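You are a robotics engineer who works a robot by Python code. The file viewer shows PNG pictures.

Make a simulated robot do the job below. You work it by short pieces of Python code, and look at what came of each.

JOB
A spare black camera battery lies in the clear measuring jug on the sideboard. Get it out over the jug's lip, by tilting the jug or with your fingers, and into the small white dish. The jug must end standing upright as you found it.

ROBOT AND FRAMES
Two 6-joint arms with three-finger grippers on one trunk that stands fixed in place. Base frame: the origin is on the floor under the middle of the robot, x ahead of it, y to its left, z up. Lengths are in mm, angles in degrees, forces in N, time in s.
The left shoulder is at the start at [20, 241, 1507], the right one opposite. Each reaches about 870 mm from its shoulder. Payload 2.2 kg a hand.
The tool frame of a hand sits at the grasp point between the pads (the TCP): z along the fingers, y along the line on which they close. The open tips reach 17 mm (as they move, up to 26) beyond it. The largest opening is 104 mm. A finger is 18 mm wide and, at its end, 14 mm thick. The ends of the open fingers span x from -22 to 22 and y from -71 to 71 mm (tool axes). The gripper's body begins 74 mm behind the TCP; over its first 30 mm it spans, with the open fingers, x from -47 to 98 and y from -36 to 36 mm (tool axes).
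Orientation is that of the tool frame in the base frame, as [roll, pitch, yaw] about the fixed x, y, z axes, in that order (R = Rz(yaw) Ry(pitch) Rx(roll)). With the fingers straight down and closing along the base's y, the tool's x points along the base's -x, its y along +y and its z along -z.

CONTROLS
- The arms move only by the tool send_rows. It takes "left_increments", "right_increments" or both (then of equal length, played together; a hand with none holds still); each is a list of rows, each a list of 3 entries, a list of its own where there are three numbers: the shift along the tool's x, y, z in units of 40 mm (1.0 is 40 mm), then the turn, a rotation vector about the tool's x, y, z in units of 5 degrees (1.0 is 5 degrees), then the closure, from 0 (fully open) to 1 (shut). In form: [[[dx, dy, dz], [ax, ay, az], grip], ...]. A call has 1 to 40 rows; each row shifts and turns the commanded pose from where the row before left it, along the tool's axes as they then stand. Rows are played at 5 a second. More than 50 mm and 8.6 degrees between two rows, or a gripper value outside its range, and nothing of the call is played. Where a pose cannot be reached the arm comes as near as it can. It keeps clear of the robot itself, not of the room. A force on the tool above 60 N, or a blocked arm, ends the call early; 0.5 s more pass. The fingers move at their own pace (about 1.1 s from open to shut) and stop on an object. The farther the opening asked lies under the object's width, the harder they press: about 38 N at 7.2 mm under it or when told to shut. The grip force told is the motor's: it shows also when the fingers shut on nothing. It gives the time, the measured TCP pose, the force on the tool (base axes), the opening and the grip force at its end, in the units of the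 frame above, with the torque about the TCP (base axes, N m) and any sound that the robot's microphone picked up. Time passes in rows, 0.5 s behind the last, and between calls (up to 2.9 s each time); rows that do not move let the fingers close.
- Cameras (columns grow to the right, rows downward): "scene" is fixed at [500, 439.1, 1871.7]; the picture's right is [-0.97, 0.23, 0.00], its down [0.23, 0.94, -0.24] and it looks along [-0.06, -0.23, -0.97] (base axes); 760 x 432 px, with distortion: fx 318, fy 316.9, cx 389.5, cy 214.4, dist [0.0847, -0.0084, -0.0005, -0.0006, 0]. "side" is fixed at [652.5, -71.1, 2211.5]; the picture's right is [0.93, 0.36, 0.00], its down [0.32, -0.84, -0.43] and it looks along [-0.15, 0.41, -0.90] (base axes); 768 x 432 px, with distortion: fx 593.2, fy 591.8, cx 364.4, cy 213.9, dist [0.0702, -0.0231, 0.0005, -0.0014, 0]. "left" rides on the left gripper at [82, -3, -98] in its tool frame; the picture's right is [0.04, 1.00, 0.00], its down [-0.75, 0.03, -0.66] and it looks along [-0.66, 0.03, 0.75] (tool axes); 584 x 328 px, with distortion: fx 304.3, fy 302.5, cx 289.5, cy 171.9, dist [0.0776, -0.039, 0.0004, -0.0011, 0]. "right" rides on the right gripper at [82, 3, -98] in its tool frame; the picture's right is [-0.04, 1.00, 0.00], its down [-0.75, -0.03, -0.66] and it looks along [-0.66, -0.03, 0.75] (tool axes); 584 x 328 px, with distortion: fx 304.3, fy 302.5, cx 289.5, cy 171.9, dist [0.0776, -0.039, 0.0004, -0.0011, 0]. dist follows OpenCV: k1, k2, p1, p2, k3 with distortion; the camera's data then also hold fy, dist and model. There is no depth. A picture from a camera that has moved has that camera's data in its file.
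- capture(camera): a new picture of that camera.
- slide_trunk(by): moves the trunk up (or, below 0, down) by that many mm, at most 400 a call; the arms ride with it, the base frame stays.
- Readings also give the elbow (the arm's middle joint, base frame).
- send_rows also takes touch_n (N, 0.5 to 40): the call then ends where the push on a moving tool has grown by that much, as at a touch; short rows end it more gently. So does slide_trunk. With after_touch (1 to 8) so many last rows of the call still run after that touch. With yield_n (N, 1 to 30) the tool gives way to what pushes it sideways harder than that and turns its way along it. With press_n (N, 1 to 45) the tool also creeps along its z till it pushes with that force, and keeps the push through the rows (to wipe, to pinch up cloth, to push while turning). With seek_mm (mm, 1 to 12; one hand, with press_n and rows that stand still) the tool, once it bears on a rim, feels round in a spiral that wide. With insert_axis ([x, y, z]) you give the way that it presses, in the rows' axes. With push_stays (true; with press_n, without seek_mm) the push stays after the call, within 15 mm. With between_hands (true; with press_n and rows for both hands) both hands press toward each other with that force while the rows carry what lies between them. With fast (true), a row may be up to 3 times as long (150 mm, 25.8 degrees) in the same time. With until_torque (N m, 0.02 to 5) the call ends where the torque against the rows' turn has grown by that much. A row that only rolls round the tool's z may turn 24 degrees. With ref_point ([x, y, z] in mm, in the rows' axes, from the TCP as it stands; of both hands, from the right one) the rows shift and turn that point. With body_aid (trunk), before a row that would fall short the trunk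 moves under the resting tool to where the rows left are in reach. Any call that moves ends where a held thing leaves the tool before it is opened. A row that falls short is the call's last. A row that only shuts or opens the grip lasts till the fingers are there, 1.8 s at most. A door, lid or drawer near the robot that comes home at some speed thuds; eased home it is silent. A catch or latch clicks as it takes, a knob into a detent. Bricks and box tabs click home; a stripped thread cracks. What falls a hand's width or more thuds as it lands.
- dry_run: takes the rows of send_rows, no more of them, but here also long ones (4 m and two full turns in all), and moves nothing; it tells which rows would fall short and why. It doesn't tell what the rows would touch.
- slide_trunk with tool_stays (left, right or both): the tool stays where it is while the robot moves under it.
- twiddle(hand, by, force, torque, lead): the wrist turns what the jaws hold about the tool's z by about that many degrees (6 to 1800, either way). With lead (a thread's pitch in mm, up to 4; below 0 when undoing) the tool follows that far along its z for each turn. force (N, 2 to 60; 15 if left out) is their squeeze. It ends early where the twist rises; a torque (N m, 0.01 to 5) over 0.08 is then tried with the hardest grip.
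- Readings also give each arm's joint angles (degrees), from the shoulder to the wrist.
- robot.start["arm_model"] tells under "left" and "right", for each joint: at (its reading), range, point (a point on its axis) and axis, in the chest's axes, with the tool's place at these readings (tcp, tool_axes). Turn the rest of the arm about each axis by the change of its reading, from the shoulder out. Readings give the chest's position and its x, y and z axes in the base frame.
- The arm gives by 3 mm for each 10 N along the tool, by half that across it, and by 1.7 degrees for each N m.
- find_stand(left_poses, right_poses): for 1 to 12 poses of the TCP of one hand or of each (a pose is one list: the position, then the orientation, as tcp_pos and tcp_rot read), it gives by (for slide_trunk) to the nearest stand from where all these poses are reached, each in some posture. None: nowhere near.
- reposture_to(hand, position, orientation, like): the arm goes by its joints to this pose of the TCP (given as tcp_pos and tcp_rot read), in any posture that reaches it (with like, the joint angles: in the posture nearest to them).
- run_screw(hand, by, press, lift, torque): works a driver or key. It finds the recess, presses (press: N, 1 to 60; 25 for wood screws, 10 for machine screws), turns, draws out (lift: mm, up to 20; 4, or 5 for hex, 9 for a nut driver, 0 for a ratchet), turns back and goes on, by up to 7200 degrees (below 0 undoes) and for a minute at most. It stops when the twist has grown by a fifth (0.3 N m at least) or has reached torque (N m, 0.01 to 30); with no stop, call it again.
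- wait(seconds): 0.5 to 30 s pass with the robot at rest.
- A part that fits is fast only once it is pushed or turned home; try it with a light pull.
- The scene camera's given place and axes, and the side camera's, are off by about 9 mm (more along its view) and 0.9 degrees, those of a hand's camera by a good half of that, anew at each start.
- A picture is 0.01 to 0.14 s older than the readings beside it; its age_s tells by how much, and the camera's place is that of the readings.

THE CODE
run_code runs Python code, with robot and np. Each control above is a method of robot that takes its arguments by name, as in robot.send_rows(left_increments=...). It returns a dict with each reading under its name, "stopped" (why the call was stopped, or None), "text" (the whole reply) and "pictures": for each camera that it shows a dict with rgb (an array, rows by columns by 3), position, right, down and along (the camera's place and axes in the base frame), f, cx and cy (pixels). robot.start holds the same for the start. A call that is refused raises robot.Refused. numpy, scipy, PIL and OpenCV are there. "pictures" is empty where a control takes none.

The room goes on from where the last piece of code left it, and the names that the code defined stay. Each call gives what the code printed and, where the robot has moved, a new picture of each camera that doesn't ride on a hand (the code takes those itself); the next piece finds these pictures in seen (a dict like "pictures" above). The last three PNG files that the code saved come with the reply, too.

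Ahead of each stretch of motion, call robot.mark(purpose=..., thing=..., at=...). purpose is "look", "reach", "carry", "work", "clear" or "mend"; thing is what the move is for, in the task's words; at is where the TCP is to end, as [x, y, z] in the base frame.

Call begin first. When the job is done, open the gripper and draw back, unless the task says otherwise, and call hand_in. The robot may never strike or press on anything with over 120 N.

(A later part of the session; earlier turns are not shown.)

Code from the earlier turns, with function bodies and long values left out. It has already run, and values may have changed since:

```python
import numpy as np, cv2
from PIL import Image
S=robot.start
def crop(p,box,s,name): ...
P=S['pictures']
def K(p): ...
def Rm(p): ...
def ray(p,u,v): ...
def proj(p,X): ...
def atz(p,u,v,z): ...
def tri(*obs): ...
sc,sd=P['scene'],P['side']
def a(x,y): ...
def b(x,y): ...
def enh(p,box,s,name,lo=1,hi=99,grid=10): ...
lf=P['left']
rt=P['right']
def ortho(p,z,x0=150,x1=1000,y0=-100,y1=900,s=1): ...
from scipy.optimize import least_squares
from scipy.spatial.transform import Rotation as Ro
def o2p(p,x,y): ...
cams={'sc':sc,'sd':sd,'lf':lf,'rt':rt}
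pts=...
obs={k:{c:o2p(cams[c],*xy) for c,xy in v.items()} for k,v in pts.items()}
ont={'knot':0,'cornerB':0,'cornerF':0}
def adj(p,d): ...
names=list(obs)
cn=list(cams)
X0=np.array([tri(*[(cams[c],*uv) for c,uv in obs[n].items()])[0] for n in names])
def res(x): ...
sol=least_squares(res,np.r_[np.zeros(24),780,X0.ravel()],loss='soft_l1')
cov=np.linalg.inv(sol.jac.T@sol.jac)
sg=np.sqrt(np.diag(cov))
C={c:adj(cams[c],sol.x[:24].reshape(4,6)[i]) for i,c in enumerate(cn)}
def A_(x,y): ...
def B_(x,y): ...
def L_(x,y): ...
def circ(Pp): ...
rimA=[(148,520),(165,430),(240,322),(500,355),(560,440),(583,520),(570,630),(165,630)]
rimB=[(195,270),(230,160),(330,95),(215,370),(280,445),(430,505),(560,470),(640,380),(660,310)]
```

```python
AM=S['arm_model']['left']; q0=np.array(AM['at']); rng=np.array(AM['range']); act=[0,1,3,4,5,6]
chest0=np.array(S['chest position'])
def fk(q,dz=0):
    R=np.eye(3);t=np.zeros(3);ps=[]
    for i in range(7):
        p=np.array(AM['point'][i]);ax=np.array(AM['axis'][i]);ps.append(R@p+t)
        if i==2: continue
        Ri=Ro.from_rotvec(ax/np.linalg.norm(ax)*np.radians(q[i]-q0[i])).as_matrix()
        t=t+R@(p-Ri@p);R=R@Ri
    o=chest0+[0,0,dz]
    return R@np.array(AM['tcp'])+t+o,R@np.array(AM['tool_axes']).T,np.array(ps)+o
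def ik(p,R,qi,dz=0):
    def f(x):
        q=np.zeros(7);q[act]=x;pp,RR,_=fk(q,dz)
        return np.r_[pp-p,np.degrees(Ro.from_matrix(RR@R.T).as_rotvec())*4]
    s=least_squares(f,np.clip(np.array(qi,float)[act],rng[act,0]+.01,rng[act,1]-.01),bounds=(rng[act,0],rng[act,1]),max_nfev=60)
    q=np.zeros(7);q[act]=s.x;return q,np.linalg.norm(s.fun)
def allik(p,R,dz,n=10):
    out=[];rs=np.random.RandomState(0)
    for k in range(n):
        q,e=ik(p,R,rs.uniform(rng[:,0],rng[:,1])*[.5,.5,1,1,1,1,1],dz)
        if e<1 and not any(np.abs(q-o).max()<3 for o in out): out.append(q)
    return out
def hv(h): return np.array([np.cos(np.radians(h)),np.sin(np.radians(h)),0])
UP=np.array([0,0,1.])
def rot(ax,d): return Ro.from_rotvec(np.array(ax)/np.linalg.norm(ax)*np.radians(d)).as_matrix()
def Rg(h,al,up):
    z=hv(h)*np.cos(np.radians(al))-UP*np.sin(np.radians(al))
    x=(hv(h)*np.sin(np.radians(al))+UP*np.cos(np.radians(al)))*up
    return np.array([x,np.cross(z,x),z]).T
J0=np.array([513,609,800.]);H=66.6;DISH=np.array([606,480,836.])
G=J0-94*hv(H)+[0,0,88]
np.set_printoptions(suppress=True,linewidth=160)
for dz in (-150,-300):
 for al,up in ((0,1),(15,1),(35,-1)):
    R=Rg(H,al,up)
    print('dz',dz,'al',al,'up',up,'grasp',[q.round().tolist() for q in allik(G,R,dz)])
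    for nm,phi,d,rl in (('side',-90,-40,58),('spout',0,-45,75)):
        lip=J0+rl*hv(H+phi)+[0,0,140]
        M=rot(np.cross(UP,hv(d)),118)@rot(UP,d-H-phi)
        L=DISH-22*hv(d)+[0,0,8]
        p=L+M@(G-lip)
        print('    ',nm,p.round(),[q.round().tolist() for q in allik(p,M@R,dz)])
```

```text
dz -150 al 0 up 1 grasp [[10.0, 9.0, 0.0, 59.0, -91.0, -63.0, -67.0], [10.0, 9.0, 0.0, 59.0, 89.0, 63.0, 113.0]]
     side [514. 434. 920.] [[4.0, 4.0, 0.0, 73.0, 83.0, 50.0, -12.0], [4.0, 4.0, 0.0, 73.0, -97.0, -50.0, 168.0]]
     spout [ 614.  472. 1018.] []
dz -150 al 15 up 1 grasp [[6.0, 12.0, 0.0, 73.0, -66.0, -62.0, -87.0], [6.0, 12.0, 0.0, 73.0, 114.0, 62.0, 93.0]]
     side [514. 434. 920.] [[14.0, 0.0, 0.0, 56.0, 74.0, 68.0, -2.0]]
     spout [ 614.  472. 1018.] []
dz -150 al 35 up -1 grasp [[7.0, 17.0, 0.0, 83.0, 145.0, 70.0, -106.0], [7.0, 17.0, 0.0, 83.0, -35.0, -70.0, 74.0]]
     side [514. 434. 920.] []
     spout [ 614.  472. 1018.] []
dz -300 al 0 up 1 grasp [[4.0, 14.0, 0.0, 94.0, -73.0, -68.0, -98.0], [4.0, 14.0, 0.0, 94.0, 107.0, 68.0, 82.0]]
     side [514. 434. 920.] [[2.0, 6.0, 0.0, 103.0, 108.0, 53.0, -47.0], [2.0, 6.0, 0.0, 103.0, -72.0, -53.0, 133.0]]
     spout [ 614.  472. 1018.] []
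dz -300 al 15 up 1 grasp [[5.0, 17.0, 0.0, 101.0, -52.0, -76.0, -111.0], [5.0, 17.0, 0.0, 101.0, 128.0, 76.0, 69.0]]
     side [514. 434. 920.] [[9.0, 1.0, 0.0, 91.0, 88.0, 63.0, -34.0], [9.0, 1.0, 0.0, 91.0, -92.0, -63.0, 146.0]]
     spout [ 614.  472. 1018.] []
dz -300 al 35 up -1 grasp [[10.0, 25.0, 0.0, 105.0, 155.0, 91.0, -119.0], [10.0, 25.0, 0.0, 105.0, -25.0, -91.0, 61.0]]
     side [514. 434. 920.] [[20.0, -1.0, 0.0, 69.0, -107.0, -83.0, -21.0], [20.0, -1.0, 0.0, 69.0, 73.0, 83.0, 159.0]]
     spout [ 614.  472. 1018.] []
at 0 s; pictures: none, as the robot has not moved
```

```python
DZ=-200;AL=10
G=J0-94*hv(H)+[0,0,80];RG=Rg(H,AL,1)
pre=G-90*RG[:,2]
hi=pre+[0,0,-DZ]
qh,e=ik(hi,RG,[5,17,0,101,128,76,69],0);print(hi,qh.round(1),e)
for s in np.linspace(0,1,9):
    p,R,ps=fk(q0+(qh-q0)*s);print(p.round(),R[:,2].round(2),'wrist',ps[5].round(),'elbow',ps[3].round())
qg,e=ik(G,RG,qh,DZ);print('grasp',qg.round(),e,fk(qg,DZ)[2][[3,5]].round())
for d in (-10,-25,-40):
  q=qg
  for t in (90,105,120,135):
    phi=-75;lip=J0+58*hv(H+phi)+[0,0,140]
    M=rot(np.cross(UP,hv(d)),t)@rot(UP,d-H-phi);L=DISH-22*hv(d)+[0,0,10]
    p=L+M@(G-lip);q,e=ik(p,M@RG,q,DZ)
    print(d,t,p.round(),q.round(),round(e,1),'cam',(p+M@RG@[98,0,-98]).round(),fk(q,DZ)[2][[3,5]].round().tolist())
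print(Ro.from_matrix(RG).as_euler('xyz',degrees=True))
```

```text
[ 440.46780932  441.38799682 1095.62833599] [ -1.7   1.3   0.   91.7 102.1  67.   85.8] 4.896438066821575e-13
[ 299.  384. 1147.] [ 0.  0. -1.] wrist [ 299.  384. 1359.] elbow [  17.  524. 1309.]
[ 363.  314. 1140.] [ 0.25 -0.35 -0.9 ] wrist [ 309.  388. 1332.] elbow [  16.  499. 1278.]
[ 428.  267. 1166.] [ 0.52 -0.56 -0.64] wrist [ 318.  386. 1303.] elbow [  16.  470. 1249.]
[ 487.  257. 1207.] [ 0.76 -0.58 -0.31] wrist [ 327.  380. 1272.] elbow [  18.  438. 1224.]
[ 530.  285. 1242.] [ 0.92 -0.39  0.  ] wrist [ 334.  367. 1241.] elbow [  21.  404. 1203.]
[ 549.  339. 1251.] [ 0.98 -0.04  0.19] wrist [ 341.  348. 1210.] elbow [  25.  367. 1186.]
[ 540.  399. 1225.] [0.91 0.36 0.21] wrist [ 347.  322. 1181.] elbow [  29.  329. 1174.]
[ 502.  439. 1168.] [0.7  0.71 0.06] wrist [ 353.  289. 1155.] elbow [  35.  290. 1166.]
[ 440.  441. 1096.] [ 0.39  0.9  -0.17] wrist [ 358.  250. 1132.] elbow [  41.  249. 1163.]
grasp [  5.  12.   0.  80. 111.  64.  91.] 4.150524465213594e-13 [[ 80. 313. 975.]
 [393. 331. 917.]]
-10 90 [509. 405. 928.] [ 25.  -5.   0.  65. 100.  92.  -2.] 0.0 cam [608. 309. 949.] [[194.0, 213.0, 1011.0], [511.0, 200.0, 982.0]]
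-10 105 [532. 401. 941.] [ 33.  -5.   0.  52.  98.  96. -12.] 0.0 cam [632. 305. 932.] [[233.0, 212.0, 1038.0], [546.0, 193.0, 984.0]]
-10 120 [558. 396. 947.] [ 45.  -5.   0.  30.  97.  98. -16.] 0.0 cam [652. 302. 908.] [[284.0, 212.0, 1086.0], [581.0, 187.0, 976.0]]
-10 135 [584. 392. 947.] [ 54.  -5.   0.  11.  96.  97. -21.] 19.5 cam [664. 300. 881.] [[316.0, 211.0, 1133.0], [590.0, 182.0, 972.0]]
-25 90 [493. 432. 928.] [ 12.  -1.   0.  84. 106.  78. -13.] 0.0 cam [564. 315. 949.] [[123.0, 235.0, 978.0], [441.0, 234.0, 982.0]]
-25 105 [514. 422. 941.] [ 18.  -3.   0.  76. 100.  81. -24.] 0.0 cam [586. 304. 932.] [[156.0, 224.0, 991.0], [474.0, 219.0, 984.0]]
-25 120 [538. 412. 947.] [ 24.  -4.   0.  65.  94.  83. -33.] 0.0 cam [604. 296. 908.] [[190.0, 216.0, 1008.0], [506.0, 204.0, 976.0]]
-25 135 [562. 400. 947.] [ 32.  -5.   0.  50.  88.  86. -39.] 0.0 cam [615. 291. 881.] [[226.0, 211.0, 1032.0], [535.0, 190.0, 959.0]]
-40 90 [485. 463. 928.] [  2.   7.   0.  96. 118.  65. -19.] 0.0 cam [522. 331. 949.] [[65.0, 285.0, 968.0], [383.0, 285.0, 982.0]]
-40 105 [503. 448. 941.] [  7.   3.   0.  91. 109.  66. -32.] 0.0 cam [541. 315. 932.] [[93.0, 260.0, 971.0], [411.0, 262.0, 984.0]]
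-40 120 [523. 432. 947.] [ 12.  -0.   0.  84. 100.  67. -41.] 0.0 cam [556. 303. 908.] [[120.0, 240.0, 977.0], [438.0, 239.0, 976.0]]
-40 135 [543. 414. 947.] [ 16.  -3.   0.  74.  91.  69. -49.] 0.0 cam [566. 295. 881.] [[145.0, 224.0, 986.0], [462.0, 219.0, 959.0]]
[180.  -80.   66.6]
at 0 s; pictures: none, as the robot has not moved
```

```python
robot.mark(purpose="reach",thing="clear measuring jug",at=G.round(1).tolist())
r=robot.reposture_to(hand="left",position=hi.round(1).tolist(),orientation=[180,-80,66.6],like=qh.round(1).tolist())
print(r['text'])
c1=robot.capture(camera='left');h1=c1['pictures']['left']
crop(h1,(0,0,584,328),2,'a.png')
```

```text
time_s: 4.1
left_tcp_pos: [440.7, 440.4, 1095.4]
left_tcp_rot: [-178.7, -79.9, 65.1]
left_wrist_force: [0.1, -0.4, 0.9]
left_wrist_torque: [-0.02, -0.01, -0.01]
left_gripper_width: 104.0
left_finger_force: 0.0
left_joint angles: [-1.7, 1.3, 0.0, 91.9, 102.3, 66.9, 85.4]
left_elbow: [39.5, 250.3, 1163.0]
right_tcp_pos: [514.8, -240.7, 1117.4]
right_tcp_rot: [180.0, 0.0, 180.0]
right_wrist_force: [0.4, 0.0, 0.0]
right_wrist_torque: [-0.01, 0.0, -0.01]
right_gripper_width: 103.9
right_finger_force: 0.0
right_joint angles: [29.4, 0.0, 0.0, 85.7, -0.1, -115.1, 0.0]
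right_elbow: [215.3, -241.4, 1224.3]
trunk travel left (down, up): [-699.0, 43.0]
chest position: [1.2, 0.5, 1506.8]
chest axes: [[1.0, 0.0, -0.0009], [0.0, 1.0, 0.0], [0.0009, 0.0, 1.0]]
at 4 s; pictures: scene, side, a.png
```

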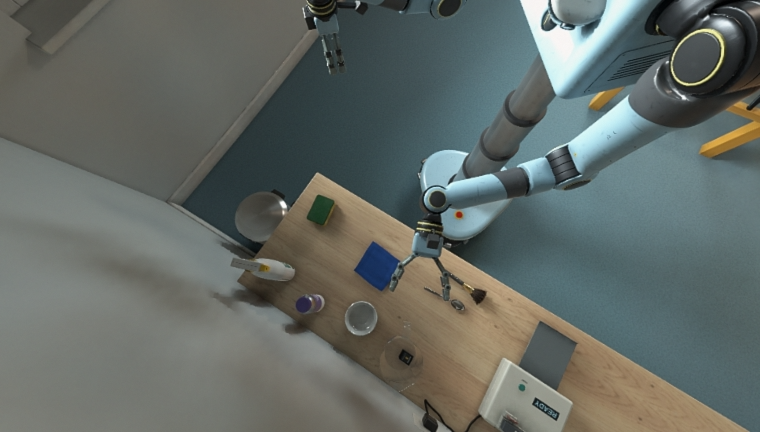

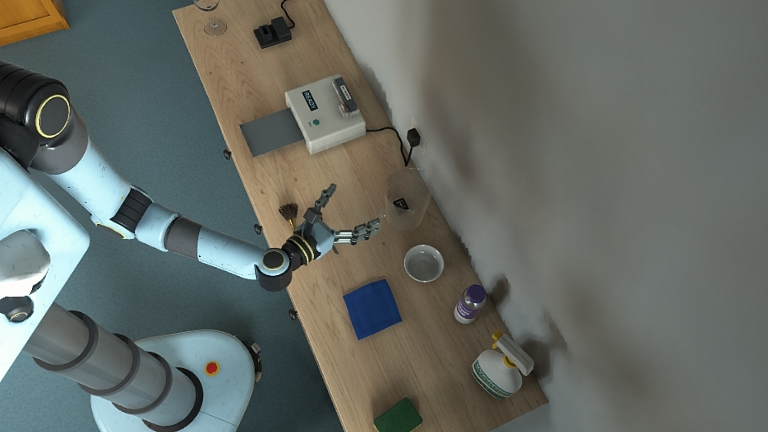

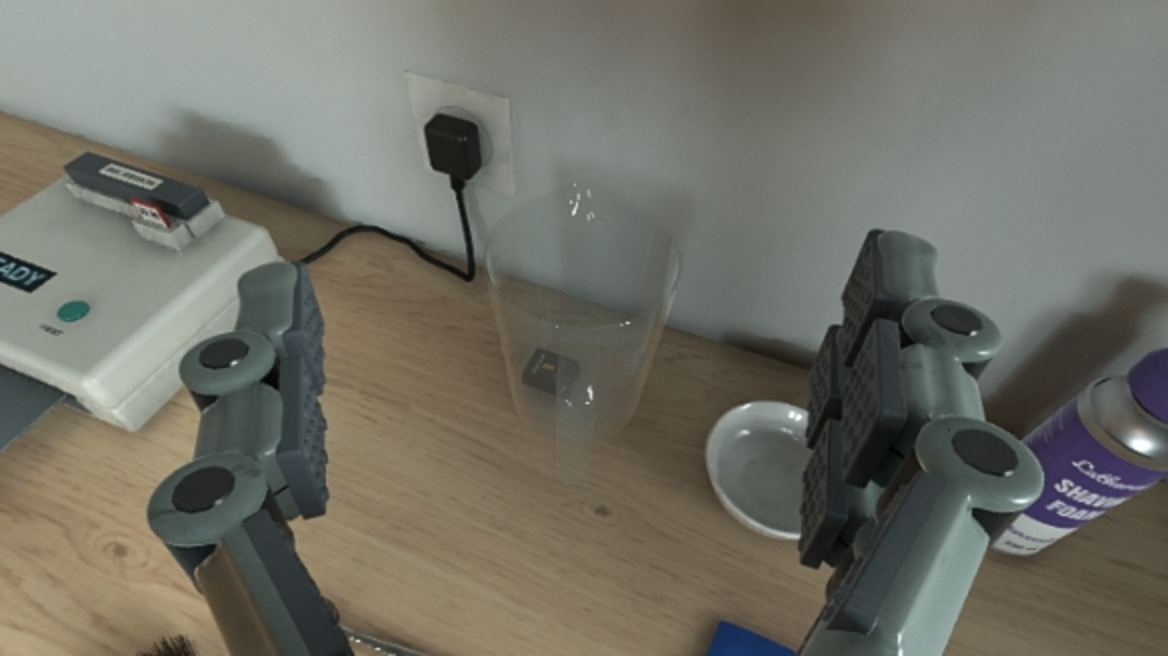

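```python
views={'sc':('sc',sc),'sd':('sd',sd),'lf':('lf',lf),'rt':('rt',rt),'h1':('lf',h1)}
def h2x(x,y): return np.array([(x+.5)/2-.5,(y+.5)/2-.5])
obs['knot']['h1']=h2x(601,510.5);obs['cable']['h1']=h2x(470,279);obs['btn']['h1']=h2x(73,311);obs['batt']['h1']=h2x(548.5,367);obs['c1']['h1']=h2x(721,621);obs['prn']['h1']=h2x(134,433)
obs['knot2']={'sc':o2p(sc,38,282),'h1':h2x(120,549)}
obs['sock']={'lf':h2x(1046,357),'h1':h2x(516,196)}
obs['sock2']={'lf':h2x(1113,441),'h1':h2x(510,99)}
def adjl(p,d):
    q=dict(p);R0=Rm(p);R=R0@Ro.from_rotvec(np.radians(d[3:])).as_matrix()
    q['position']=p['position']+R0@d[:3];q['right'],q['down'],q['along']=R.T;return q
ont['knot2']=0
def bundle():
    global C,DD,ZT
    names=list(obs)
    X0=np.array([tri(*[(views[c][1],*uv) for c,uv in obs[n].items()])[0] for n in names])
    def mk(x):
        D=dict(zip(cn,x[:24].reshape(4,6)));return D,{v:adjl(p,D[c]) for v,(c,p) in views.items()}
    def res(x):
        D,Cc=mk(x);X=x[25:].reshape(-1,3);r=[]
        for c in cn:
            k=1 if c in('sc','sd') else .55
            r+=list(D[c][:3]/(np.array([5,5,9])*k))+list(D[c][3:]/(.55*k))
        for n,Xi in zip(names,X):
            for c,uv in obs[n].items(): r+=list((proj(Cc[c],Xi)[0]-uv)/.6)
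            if n in ont: r.append((Xi[2]-x[24])/.7)
        return np.array(r)
    sol=least_squares(res,np.r_[np.zeros(24),800,X0.ravel()],loss='soft_l1')
    DD,C=mk(sol.x);ZT=sol.x[24]
    print(sol.cost,'\n',sol.x[:24].reshape(4,6).round(2),ZT,np.sqrt(np.diag(np.linalg.inv(sol.jac.T@sol.jac)))[24:28])
    for n,Xi in zip(names,sol.x[25:].reshape(-1,3)): print(n,Xi.round(1),{c:(proj(C[c],Xi)[0]-uv).round(1).tolist() for c,uv in obs[n].items()})
bundle()
enh(h1,(230,80,350,260),6,'a.png',2,99.5)
```

```text
12.667382898726046 
 [[ -1.62  -1.03  -2.98   0.26  -0.24  -0.18]
 [ -0.23  -1.12  -2.99   0.29   0.32   0.03]
 [ -2.08  -0.61 -12.51   0.    -0.28   0.15]
 [ 10.7    1.44  11.86   0.13  -0.02  -0.1 ]] 809.9011916774136 [6.70844069 4.57663709 3.4619952  6.71067942]
knot [491.6 509.7 810. ] {'sc': [-0.1, 0.1], 'sd': [0.1, -0.0], 'lf': [-0.0, -0.1], 'h1': [-0.0, 0.0]}
spoon [391.8 440.  814.4] {'sc': [-0.1, 0.3], 'sd': [-0.2, -0.1], 'lf': [-0.1, 0.0]}
brush [330.6 382.2 818. ] {'sc': [-0.2, -0.1], 'sd': [0.4, -0.4], 'lf': [-0.1, -0.2]}
c1 [527.9 418.  817.2] {'sc': [-0.1, 0.1], 'sd': [-0.4, 0.0], 'lf': [-0.2, -0.2], 'h1': [0.1, -0.2]}
c2 [601.6 332.8 818.4] {'sc': [-0.2, -0.2], 'sd': [-0.1, -0.0], 'lf': [0.1, -0.0]}
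c3 [520.3 252.8 816.5] {'sc': [0.1, -0.1], 'sd': [-0.2, 0.2], 'lf': [0.2, 0.1]}
c4 [447.4 340.2 814.7] {'sc': [0.1, -0.0], 'sd': [0.1, -0.0], 'lf': [-0.0, -0.0]}
cornerB [971.9 277.2 810.2] {'sc': [-0.1, 0.2], 'sd': [0.1, 0.0], 'rt': [-0.1, -0.5]}
cornerF [659.5 -37.4 809.5] {'sc': [0.2, -0.1], 'lf': [-0.4, -0.1], 'rt': [0.3, 0.4]}
cable [471.3 745.6 818.8] {'sc': [0.3, -0.1], 'sd': [0.3, -0.2], 'lf': [0.1, 0.2], 'h1': [-0.0, 0.4]}
btn [205.  755.8 874.7] {'sc': [0.1, -0.1], 'sd': [0.1, -0.2], 'h1': [0.0, 0.0]}
estop [ 68.4 128.5 288.3] {'sc': [0.1, -0.1], 'sd': [0.1, 0.0]}
dish [606.7 481.4 846.6] {'sc': [-0.2, -0.0], 'sd': [-0.1, -0.1], 'lf': [0.0, -0.0]}
prn [211.7 691.  810.4] {'sc': [0.2, 0.0], 'sd': [-0.5, 0.4], 'h1': [0.1, -0.2]}
batt [498.1 624.9 827.1] {'sc': [0.1, -0.1], 'sd': [0.2, 0.2], 'h1': [-0.1, -0.1]}
knot2 [205.4 603.4 809.9] {'sc': [-0.2, 0.2], 'h1': [-0.0, 0.1]}
sock [518.6 746.7 895.5] {'lf': [0.0, 0.0], 'h1': [-0.0, 0.0]}
sock2 [517.2 741.1 980.4] {'lf': [0.1, 0.1], 'h1': [-0.0, 0.2]}
at 4 s; pictures: a.png
```

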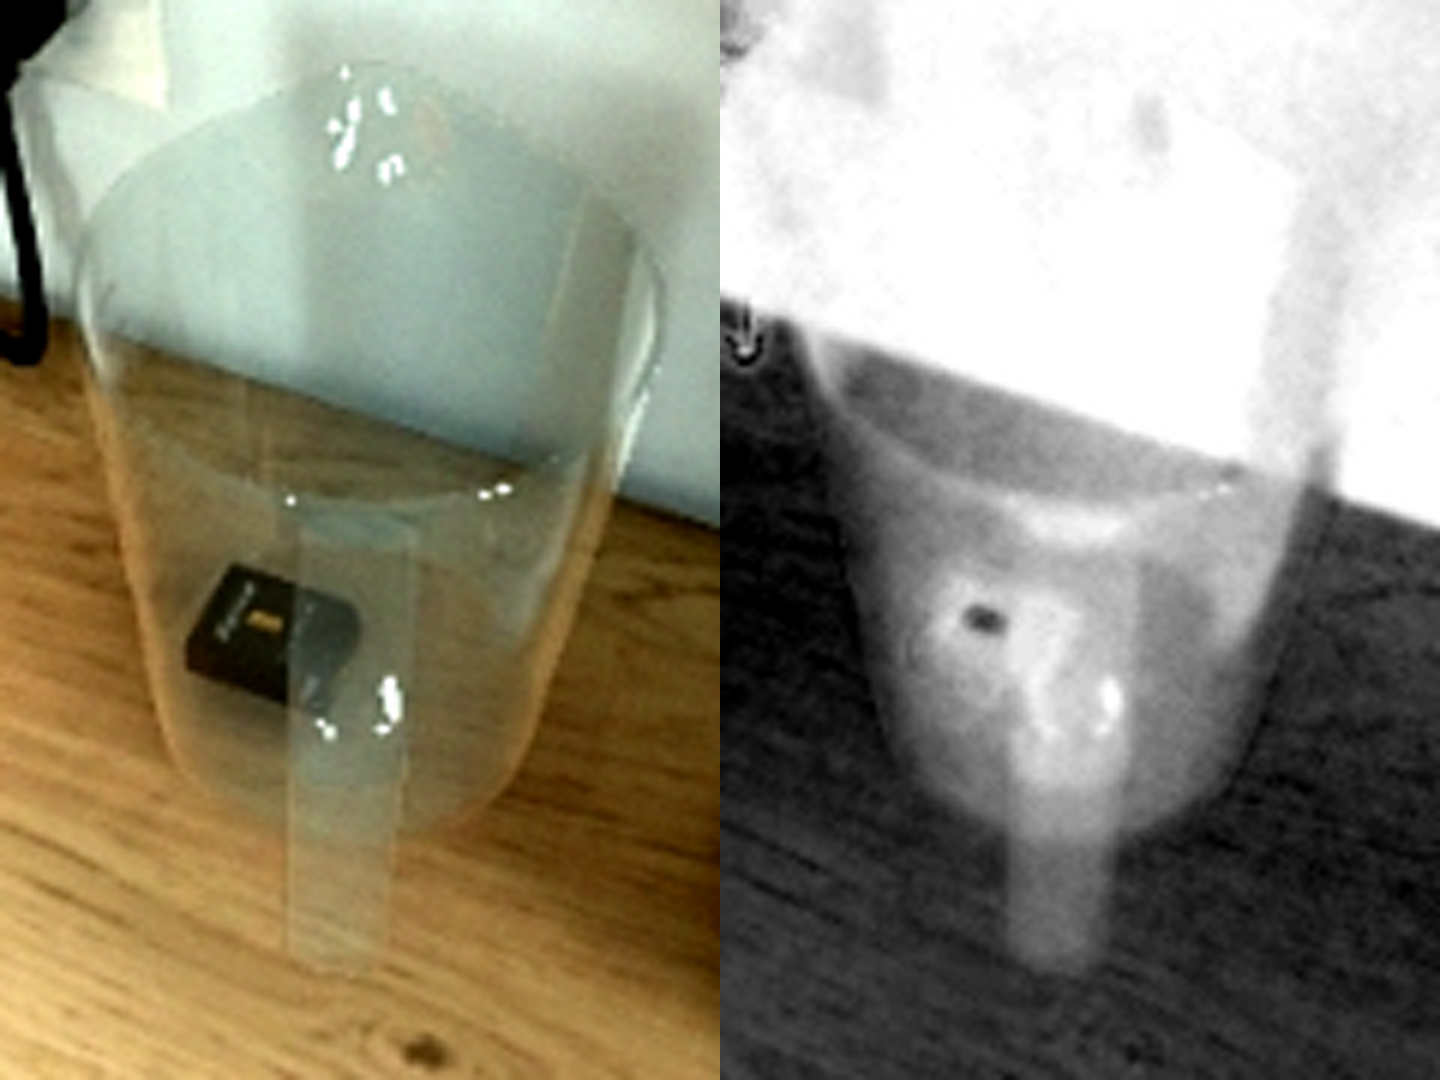

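```python
def pose(r,h='left'): return np.array(r[h+'_tcp_pos'],float),Ro.from_euler('xyz',r[h+'_tcp_rot'],degrees=True).as_matrix()
def overlay(p,box,s,name,lines,gain=1):
    im=cv2.resize(p['rgb'][box[1]:box[3],box[0]:box[2]],None,fx=s,fy=s,interpolation=cv2.INTER_CUBIC)
    im=np.clip(im*float(gain),0,255).astype(np.uint8)
    for cam,Xs,col in lines:
        uv=(proj(cam,np.array(Xs))-box[:2]+.5)*s-.5
        cv2.polylines(im,[np.round(uv*16).astype(np.int32)],False,col,1,cv2.LINE_AA,4)
    if name: Image.fromarray(im).save(name)
    return im
p1,R1=pose(c1)
fl=[[[9,-52,-17],[9,-52,17],[-9,-52,17],[-9,-52,-17]],[[22,52,-17],[22,52,17],[4,52,17],[4,52,-17]],[[-4,52,-17],[-4,52,17],[-22,52,17],[-22,52,-17]]]
ls=[(h1,p1+np.array(f)@R1.T,(255,0,0)) for f in fl]+[(C['h1'],p1+np.array(f)@R1.T,(0,255,0)) for f in fl]
Image.fromarray(np.hstack([overlay(h1,(100,105,190,230),8,None,ls,1.7),overlay(h1,(390,105,480,230),8,None,ls,1.7)])).save('a.png')
pr,Rr=pose(S,'right')
ls=[(rt,pr+np.array(f)@Rr.T,(255,0,0)) for f in fl]+[(C['rt'],pr+np.array(f)@Rr.T,(0,255,0)) for f in fl]
Image.fromarray(np.hstack([overlay(rt,(100,85,190,210),8,None,ls,1.2),overlay(rt,(400,85,490,210),8,None,ls,1.2)])).save('b.png')
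print(R1.T@(h1['position']-p1))
```

```text
Traceback (most recent call last):
  File "code11", line 11, in <module>
    p1,R1=pose(c1)
          ~~~~^^^^
  File "code11", line 2, in pose
    def pose(r,h='left'): return np.array(r[h+'_tcp_pos'],float),Ro.from_euler('xyz',r[h+'_tcp_rot'],degrees=True).as_matrix()
                                          ~^^^^^^^^^^^^^^
KeyError: 'left_tcp_pos'
at 4 s; pictures: none, as the robot has not moved
```

```python
p1,R1=pose(r)
fl=[[[9,-52,-17],[9,-52,17],[-9,-52,17],[-9,-52,-17]],[[22,52,-17],[22,52,17],[4,52,17],[4,52,-17]],[[-4,52,-17],[-4,52,17],[-22,52,17],[-22,52,-17]]]
ls=[(h1,p1+np.array(f)@R1.T,(255,0,0)) for f in fl]+[(C['h1'],p1+np.array(f)@R1.T,(0,255,0)) for f in fl]
Image.fromarray(np.hstack([overlay(h1,(100,105,190,230),8,None,ls,1.7),overlay(h1,(390,105,480,230),8,None,ls,1.7)])).save('a.png')
pr,Rr=pose(S,'right')
ls=[(rt,pr+np.array(f)@Rr.T,(255,0,0)) for f in fl]+[(C['rt'],pr+np.array(f)@Rr.T,(0,255,0)) for f in fl]
Image.fromarray(np.hstack([overlay(rt,(100,85,190,210),8,None,ls,1.2),overlay(rt,(400,85,490,210),8,None,ls,1.2)])).save('b.png')
print(R1.T@(h1['position']-p1))
```

```text
[ 82.09596143  -3.86109892 -97.31204978]
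at 4 s; pictures: a.png, b.png
```

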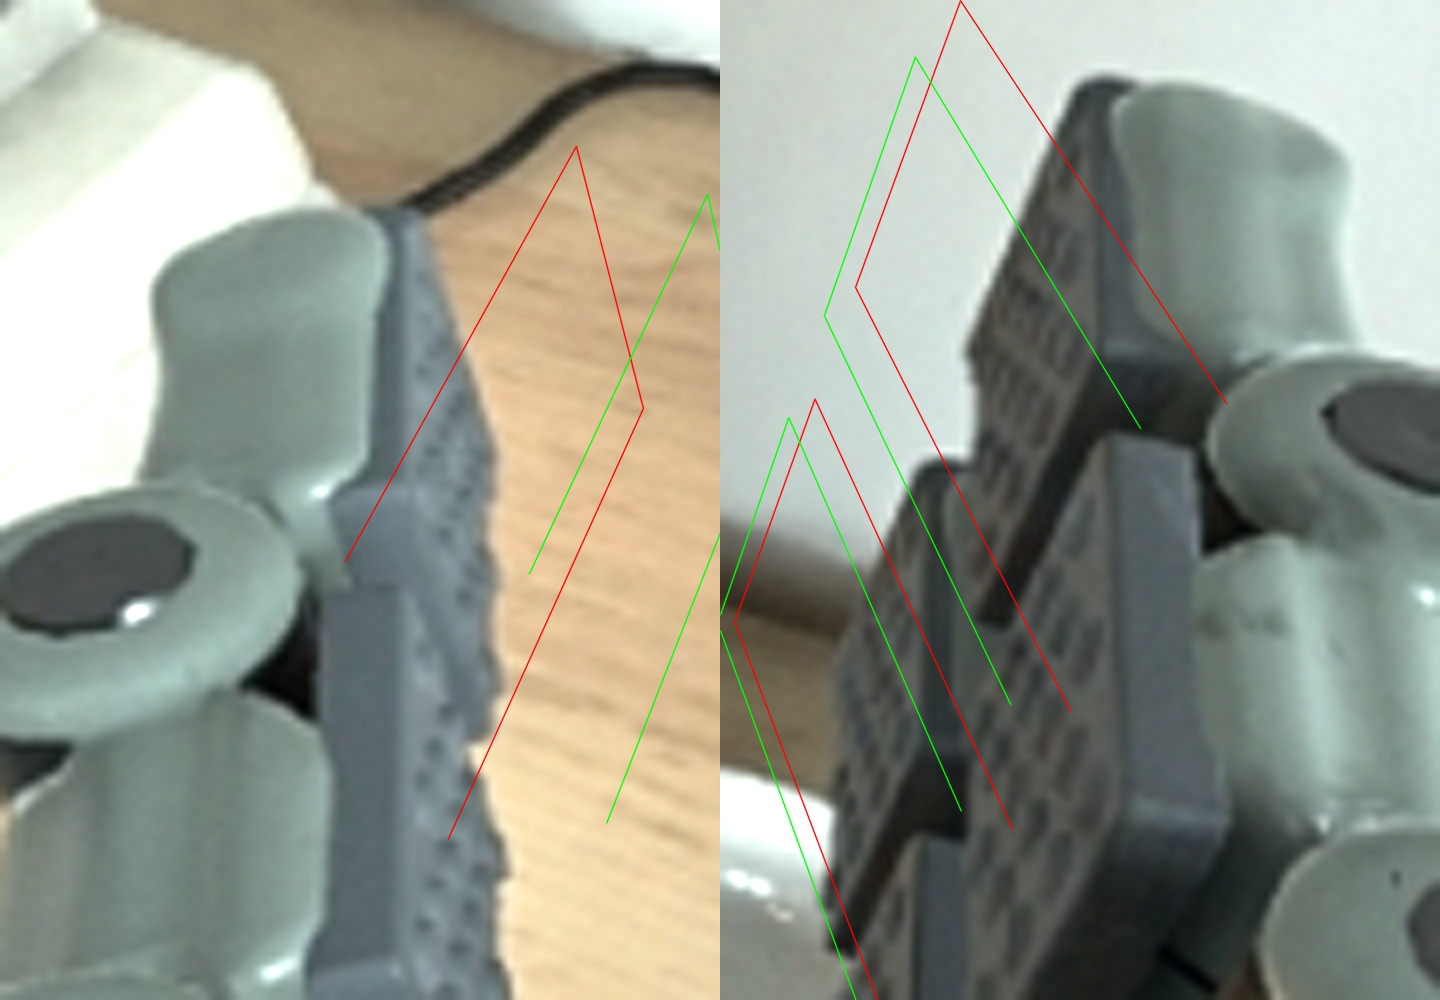

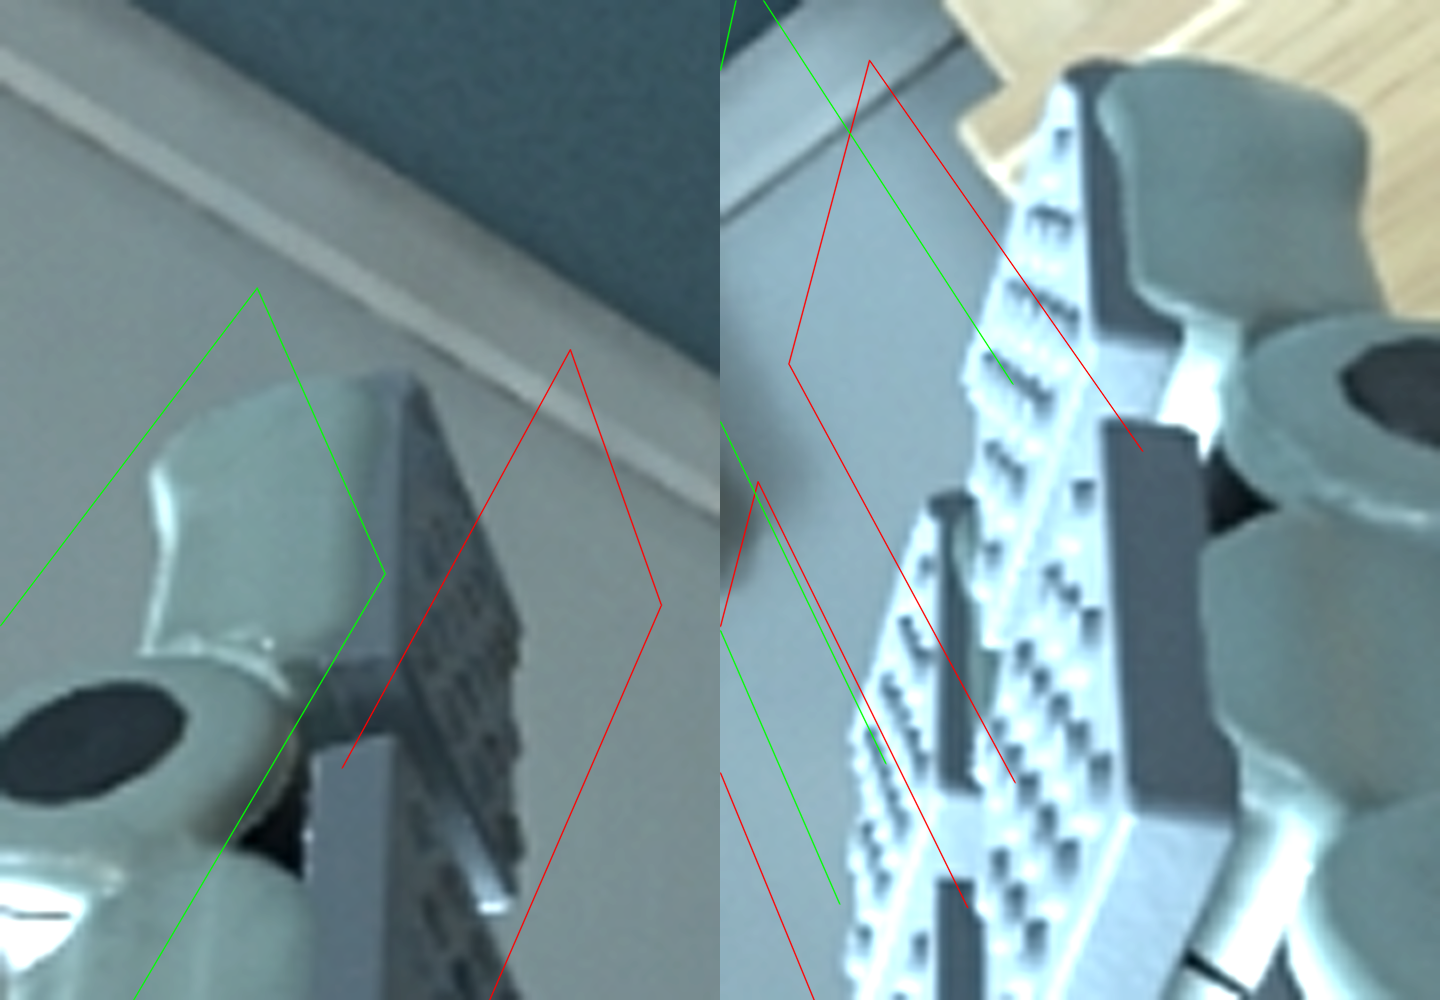

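```python
del obs['cornerF']['rt']
def fpx(x,y,x0,y0): return np.array([x0+(x+.5)/8-.5,y0+(y+.5)/8-.5])
FT={'lf':[((9,-1),fpx(420,205,100,105)),((-9,-1),fpx(496,445,100,105)),((22,1),fpx(1082-720,75,390,105)),((4,1),fpx(966-720,345,390,105)),((-4,1),fpx(920-720,458,390,105)),((-22,1),fpx(832-720,670,390,105))],
    'rt':[((9,-1),fpx(410,368,100,85)),((-9,-1),fpx(522,620,100,85)),((22,1),fpx(1065-720,62,400,85)),((4,1),fpx(960-720,372,400,85)),((-4,1),fpx(932-720,492,400,85)),((-22,1),fpx(848-720,735,400,85))]}
TP={'lf':pose(S,'left'),'rt':pose(S,'right')}
def bundle(show=True):
    global C,DD,ZT,XP
    names=list(obs)
    X0=np.array([tri(*[(views[c][1],*uv) for c,uv in obs[n].items()])[0] for n in names])
    hvs=[v for v in views if v[0]=='h']
    nh=len(hvs)*6
    def mk(x):
        D=dict(zip(cn,x[:24].reshape(4,6)));E=dict(zip(hvs,x[27:27+nh].reshape(-1,6)))
        return D,{v:adjl(p,D[c]+E.get(v,0)) for v,(c,p) in views.items()}
    def res(x):
        D,Cc=mk(x);X=x[27+nh:].reshape(-1,3);r=[(x[25]-59)/2.5,(x[26]-16.5)/1.]
        r+=list((x[27:27+nh].reshape(-1,6)/[.6,.6,.6,.1,.1,.1]).ravel())
        for c in cn:
            k=1 if c in('sc','sd') else .55
            r+=list(D[c][:3]/(np.array([5,5,9])*k))+list(D[c][3:]/(.55*k))
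        for c in FT:
            for (fx,sy),uv in FT[c]: r+=list((proj(Cc[c],TP[c][0]+TP[c][1]@[fx,sy*x[25],x[26]])[0]-uv)/2.)
        for n,Xi in zip(names,X):
            for c,uv in obs[n].items(): r+=list((proj(Cc[c],Xi)[0]-uv)/.6)
            if n in ont: r.append((Xi[2]-x[24])/.7)
        return np.array(r)
    sol=least_squares(res,np.r_[np.zeros(24),800,59,17,np.zeros(nh),X0.ravel()])
    DD,C=mk(sol.x);ZT=sol.x[24];XP=dict(zip(names,sol.x[27+nh:].reshape(-1,3)))
    print(sol.cost,'\n',sol.x[:24].reshape(4,6).round(2),sol.x[24:27],np.sqrt(np.diag(np.linalg.inv(sol.jac.T@sol.jac)))[24])
    for n,Xi in XP.items(): print(n,Xi.round(1),{c:(proj(C[c],Xi)[0]-uv).round(1).tolist() for c,uv in obs[n].items()})
bundle()
```

```text
8.156064930861767 
 [[-3.3   0.57  2.32 -0.01 -0.44 -0.22]
 [ 0.53 -1.16  1.29  0.22  0.54 -0.13]
 [-0.47 -4.   -3.45 -0.36 -0.06 -0.01]
 [ 0.    0.29  0.97  0.24 -0.14 -0.17]] [803.57961159  60.17004996  15.86976001] 3.1697298908815346
knot [497.2 513.4 803.5] {'sc': [-0.0, -0.0], 'sd': [-0.1, -0.2], 'lf': [0.1, 0.2], 'h1': [0.0, 0.1]}
spoon [397.7 443.3 806.4] {'sc': [-0.1, 0.2], 'sd': [-0.2, 0.1], 'lf': [0.0, 0.0]}
brush [336.5 385.2 810.2] {'sc': [-0.2, -0.3], 'sd': [0.3, -0.3], 'lf': [-0.1, -0.1]}
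c1 [534.1 422.  809.7] {'sc': [-0.0, 0.1], 'sd': [-0.3, -0.0], 'lf': [-0.1, -0.2], 'h1': [0.2, -0.2]}
c2 [608.1 336.7 811.3] {'sc': [-0.2, -0.2], 'sd': [-0.0, -0.1], 'lf': [0.0, -0.1]}
c3 [526.8 256.4 809.2] {'sc': [0.1, -0.1], 'sd': [-0.1, 0.1], 'lf': [0.1, 0.1]}
c4 [453.6 343.6 807.1] {'sc': [0.2, -0.1], 'sd': [0.1, 0.0], 'lf': [-0.0, -0.0]}
cornerB [979.4 281.1 803.7] {'sc': [-0.1, 0.1], 'sd': [0.0, 0.1], 'rt': [-0.0, -0.2]}
cornerF [667.2 -31.9 803.5] {'sc': [0.1, 0.2], 'lf': [-0.1, 0.1]}
cable [477.  750.9 809.7] {'sc': [0.2, -0.1], 'sd': [0.3, -0.1], 'lf': [0.0, 0.2], 'h1': [-0.1, 0.3]}
btn [210.2 760.2 866. ] {'sc': [-0.1, 0.0], 'sd': [0.2, -0.1], 'h1': [-0.1, 0.1]}
estop [ 75.  132.1 271.9] {'sc': [0.2, -0.1], 'sd': [0.1, 0.1]}
dish [612.9 485.6 839.3] {'sc': [-0.1, 0.0], 'sd': [-0.1, -0.1], 'lf': [-0.0, -0.0]}
prn [217.1 695.1 802. ] {'sc': [0.1, 0.1], 'sd': [-0.5, 0.4], 'h1': [0.1, -0.2]}
batt [503.9 629.3 819.2] {'sc': [0.1, -0.1], 'sd': [0.1, 0.2], 'h1': [-0.1, -0.1]}
knot2 [211.3 606.6 803.6] {'sc': [-0.2, 0.1], 'h1': [-0.1, 0.0]}
sock [524.6 752.9 886.2] {'lf': [-0.0, -0.0], 'h1': [0.0, -0.1]}
sock2 [522.9 747.4 971.7] {'lf': [0.1, 0.2], 'h1': [-0.0, 0.2]}
at 4 s; pictures: none, as the robot has not moved
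```

```python
r=robot.slide_trunk(by=-195);print(r['text'])
h2=robot.capture(camera='left')['pictures']['left']
crop(h2,(0,0,584,328),2,'a.png')
enh(h2,(190,0,400,260),4,'b.png',2,99.5)
```

```text
time_s: 7.1
left_tcp_pos: [440.0, 440.4, 900.3]
left_tcp_rot: [-178.8, -79.9, 65.2]
left_wrist_force: [0.4, 0.4, 0.2]
left_wrist_torque: [0.0, -0.04, 0.04]
left_gripper_width: 104.0
left_finger_force: 0.1
left_joint angles: [-1.4, 1.3, 0.0, 92.6, 102.2, 67.0, 85.3]
left_elbow: [40.4, 247.7, 967.9]
right_tcp_pos: [515.7, -241.5, 919.9]
right_tcp_rot: [180.0, 0.0, 180.0]
right_wrist_force: [-0.1, 0.0, 0.5]
right_wrist_torque: [0.01, -0.02, -0.01]
right_gripper_width: 103.9
right_finger_force: 0.0
right_joint angles: [29.7, 0.0, 0.0, 86.5, 0.0, -115.2, 0.0]
right_elbow: [216.0, -242.3, 1022.0]
trunk travel left (down, up): [-504.0, 238.0]
chest position: [4.4, -0.4, 1310.8]
chest axes: [[0.9998, 0.0, -0.0191], [0.0, 1.0, -0.0001], [0.0191, 0.0001, 0.9998]]
at 7 s; pictures: scene, side, a.png, b.png
```

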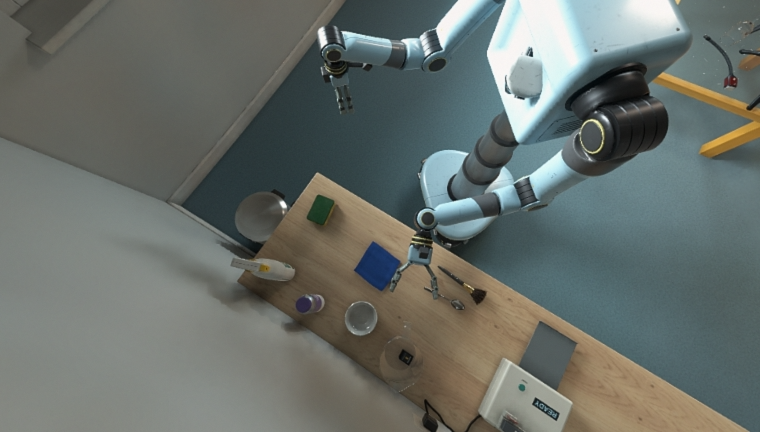

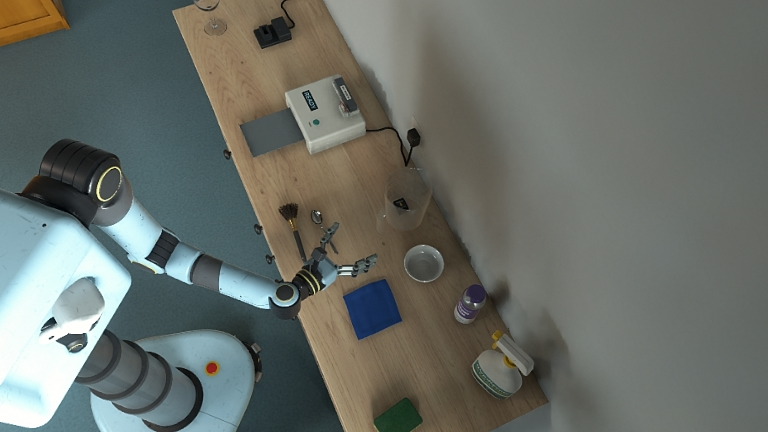

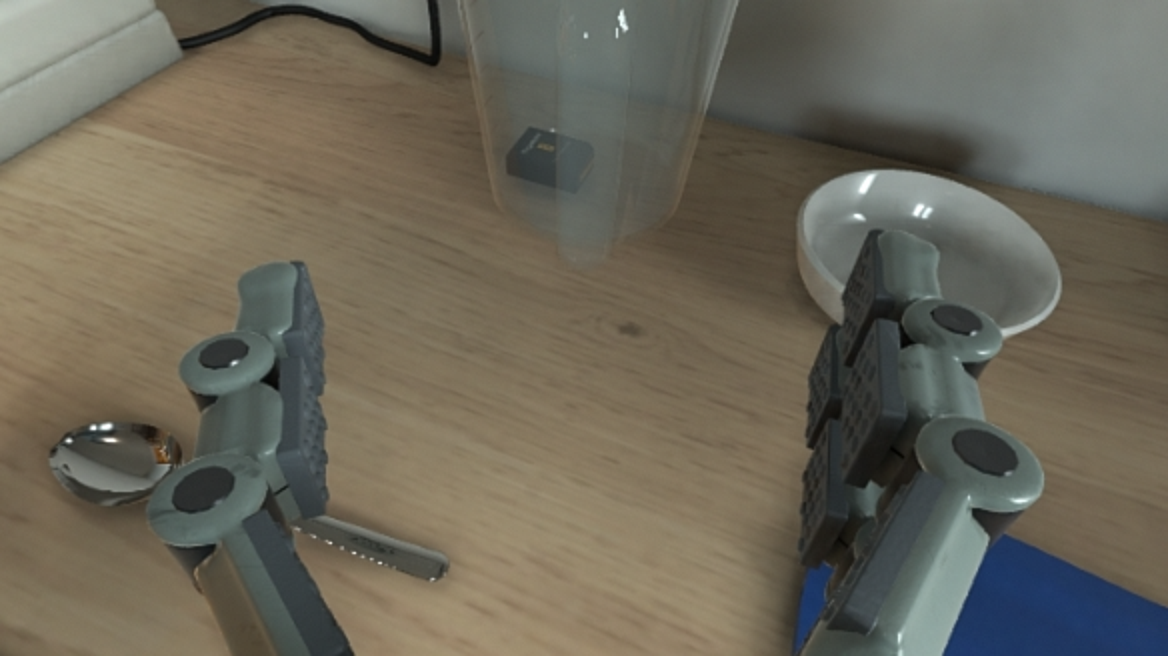

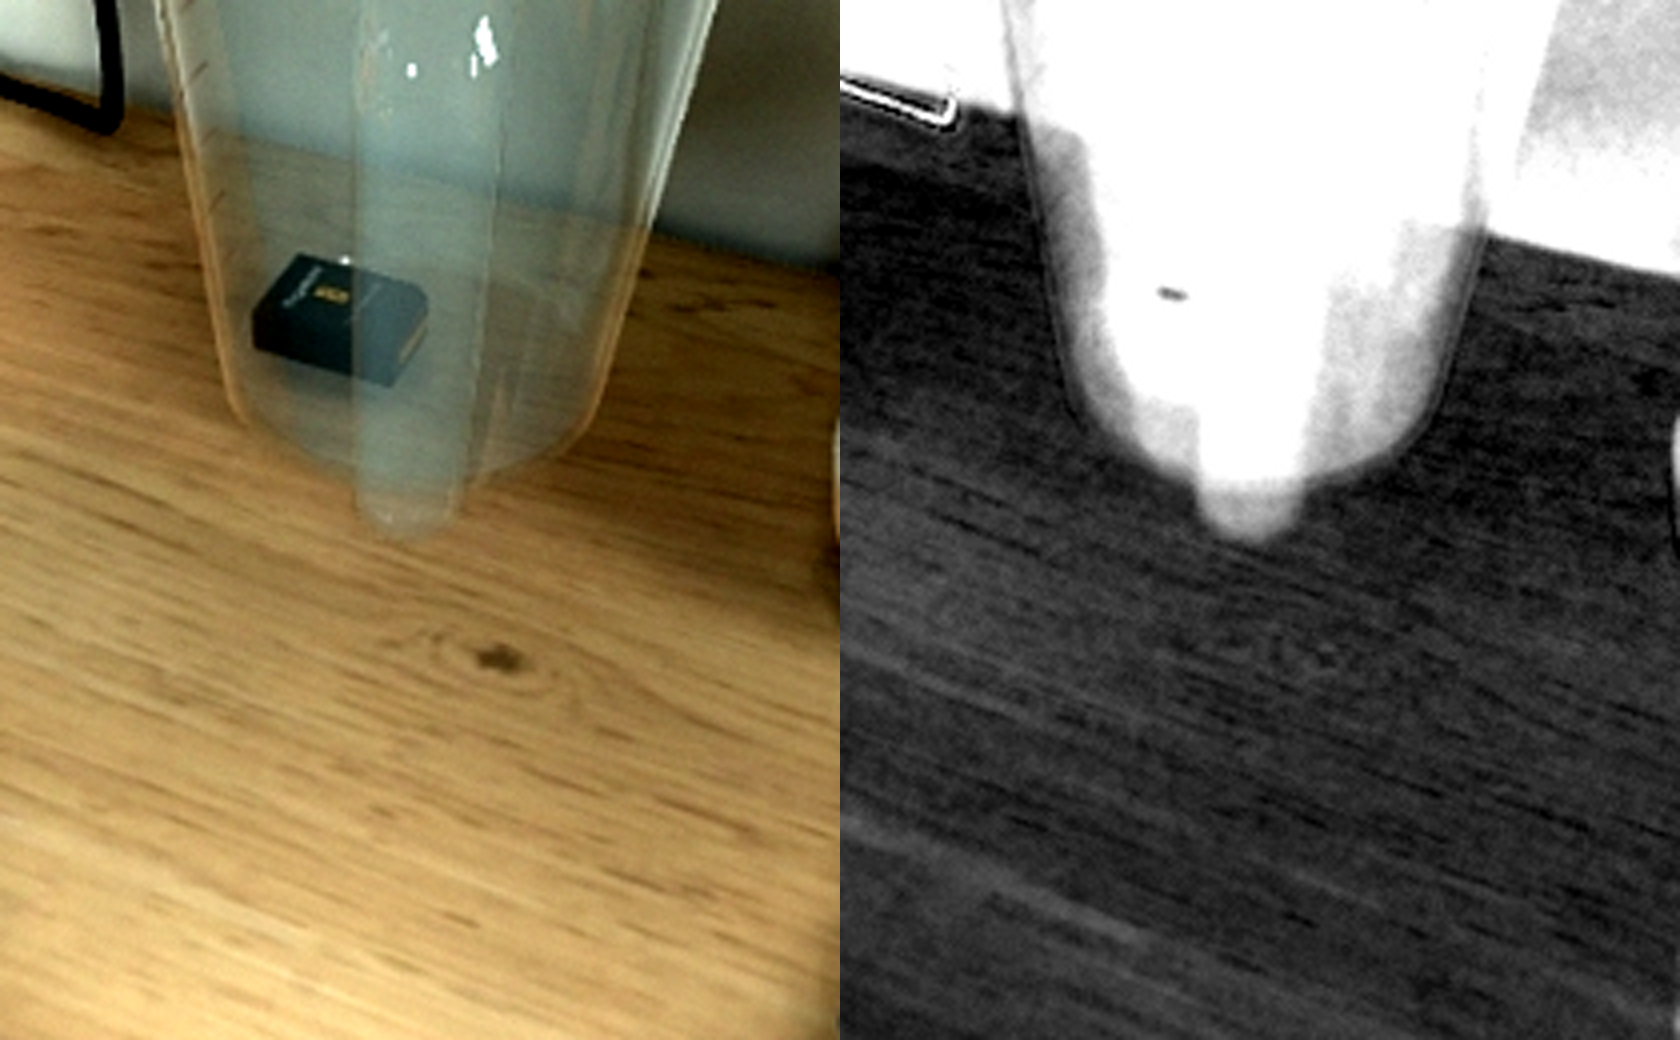

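```python
views['h2']=('lf',h2)
obs['knot']['h2']=h2x(629.5,329);obs['batt']['h2']=h2x(546,147);obs['cable']['h2']=h2x(434,62);obs['spoon']['h2']=h2x(446,568)
bundle()
def H1(x,y): return (C['h1'],230+(x+.5)/6-.5,80+(y+.5)/6-.5)
def H2(x,y): return (C['h2'],190+(x+.5)/4-.5,(y+.5)/4-.5)
rimH=[(74,275),(100,200),(170,145),(590,180),(645,240),(666,300),(497,491),(291,500),(370,508),(170,447)]
for z in (935,940,945,950): print(z,circ([atz(*A_(*q),z) for q in rimA]),circ([atz(*B_(*q),z) for q in rimB]),circ([atz(*H1(*q),z) for q in rimH]))
print('base',circ([atz(*H2(*q),ZT+2) for q in [(228,400),(260,445),(330,480),(490,485),(560,455),(598,410)]]),circ([atz(*H1(*q),ZT+2) for q in [(165,740),(200,795),(280,838),(420,838),(490,805),(530,745)]]))
print('handle end',tri(H1(337,975),H2(408,541),B_(150,735),L_(175,245)))
print('spout',atz(*H1(375,60),944))
print('batt',[atz(*H2(*q),819).round() for q in [(298,254),(251,312),(392,348),(430,290)]])
for q in [H2(355,470),H2(470,470)]: print(atz(*q,845).round(1))
for q in [H1(290,740),H1(413,740),H1(300,540),H1(418,540)]: print(atz(*q,932).round(1))
print('dish',circ([atz(C['h2'],*h2x(*q),839) for q in [(798,220),(830,180),(890,169),(980,190),(1045,240),(1061,285),(1030,328)]]))
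```

```text
9.517566987316124 
 [[-3.61  0.46  1.18 -0.06 -0.51 -0.27]
 [ 0.82 -0.63 -1.14  0.22  0.58 -0.22]
 [-0.73 -3.9  -2.87 -0.34  0.02 -0.06]
 [ 0.23  0.2   1.49  0.21 -0.23 -0.14]] [801.48111262  59.89731158  15.77886756] 2.3449622237206804
knot [498.7 514.2 801.4] {'sc': [-0.0, -0.0], 'sd': [-0.1, -0.2], 'lf': [-0.0, 0.3], 'h1': [0.2, 0.0], 'h2': [-0.2, 0.1]}
spoon [399.4 444.3 803.1] {'sc': [-0.3, 0.3], 'sd': [0.0, 0.2], 'lf': [0.1, 0.2], 'h2': [-0.1, 0.1]}
brush [337.5 385.5 807.4] {'sc': [-0.2, -0.3], 'sd': [0.3, -0.3], 'lf': [-0.0, -0.1]}
c1 [535.7 422.6 807.3] {'sc': [-0.0, 0.1], 'sd': [-0.3, 0.0], 'lf': [-0.1, -0.2], 'h1': [0.2, -0.2]}
c2 [610.1 337.2 809.1] {'sc': [-0.2, -0.2], 'sd': [-0.0, -0.1], 'lf': [0.1, -0.0]}
c3 [528.6 256.5 807. ] {'sc': [0.1, -0.1], 'sd': [-0.1, 0.1], 'lf': [0.2, 0.1]}
c4 [455.1 343.9 804.7] {'sc': [0.2, -0.1], 'sd': [0.1, 0.0], 'lf': [0.0, 0.0]}
cornerB [982.7 282.  801.6] {'sc': [-0.0, 0.2], 'sd': [0.0, 0.0], 'rt': [-0.1, -0.2]}
cornerF [669.7 -32.5 801.4] {'sc': [0.1, 0.2], 'lf': [-0.1, 0.1]}
cable [477.9 753.2 806.7] {'sc': [0.3, 0.0], 'sd': [0.3, -0.2], 'lf': [-0.1, -0.1], 'h1': [-0.3, 0.4], 'h2': [0.3, -0.2]}
btn [210.4 761.5 864. ] {'sc': [-0.2, -0.0], 'sd': [0.2, -0.2], 'h1': [-0.1, 0.1]}
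estop [ 76.1 131.6 267.1] {'sc': [0.2, -0.1], 'sd': [0.1, 0.0]}
dish [614.7 486.6 837.2] {'sc': [-0.1, 0.0], 'sd': [-0.1, -0.1], 'lf': [-0.1, -0.0]}
prn [217.5 696.1 799.9] {'sc': [0.1, 0.0], 'sd': [-0.5, 0.3], 'h1': [0.1, -0.2]}
batt [505.2 630.7 817. ] {'sc': [0.1, -0.1], 'sd': [0.1, 0.2], 'h1': [-0.1, -0.1], 'h2': [-0.0, -0.0]}
knot2 [211.7 607.5 801.5] {'sc': [-0.2, 0.1], 'h1': [-0.1, 0.0]}
sock [526.  755.3 884.1] {'lf': [-0.0, -0.0], 'h1': [0.0, -0.1]}
sock2 [523.9 749.2 970.4] {'lf': [0.1, 0.2], 'h1': [-0.0, 0.2]}
935 (array([521.3, 617.1]), np.float64(58.4), np.float64(1.1)) (array([518. , 618.1]), np.float64(58.0), np.float64(1.0)) (array([525.8, 623.7]), np.float64(61.4), np.float64(0.6))
940 (array([521.2, 616.1]), np.float64(58.1), np.float64(1.1)) (array([518.5, 615.5]), np.float64(57.8), np.float64(1.0)) (array([523.5, 618.9]), np.float64(60.3), np.float64(0.6))
945 (array([521.1, 615.2]), np.float64(57.8), np.float64(1.1)) (array([519.1, 612.8]), np.float64(57.6), np.float64(1.0)) (array([521.2, 614. ]), np.float64(59.1), np.float64(0.5))
950 (array([521. , 614.2]), np.float64(57.5), np.float64(1.1)) (array([519.6, 610.1]), np.float64(57.3), np.float64(1.0)) (array([518.9, 609.2]), np.float64(57.9), np.float64(0.5))
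base (array([520.9, 613.4]), np.float64(50.5), np.float64(0.3)) (array([521.8, 614.4]), np.float64(50.7), np.float64(0.5))
handle end (array([482.6, 529.4, 827. ]), [1.1, 1.3, 2.0, 1.9])
spout [552.03707637 681.86127669 944.        ]
batt [array([502., 648., 819.]), array([482., 628., 819.]), array([510., 602., 819.]), array([529., 621., 819.])]
[473.5 535.9 845. ]
[494.3 528.1 845. ]
[469.4 526.4 932. ]
[489.1 518.5 932. ]
[487.6 567.  932. ]
[508.2 558.9 932. ]
dish (array([611.8, 485.3]), np.float64(49.0), np.float64(0.4))
at 7 s; pictures: none, as the robot has not moved
```

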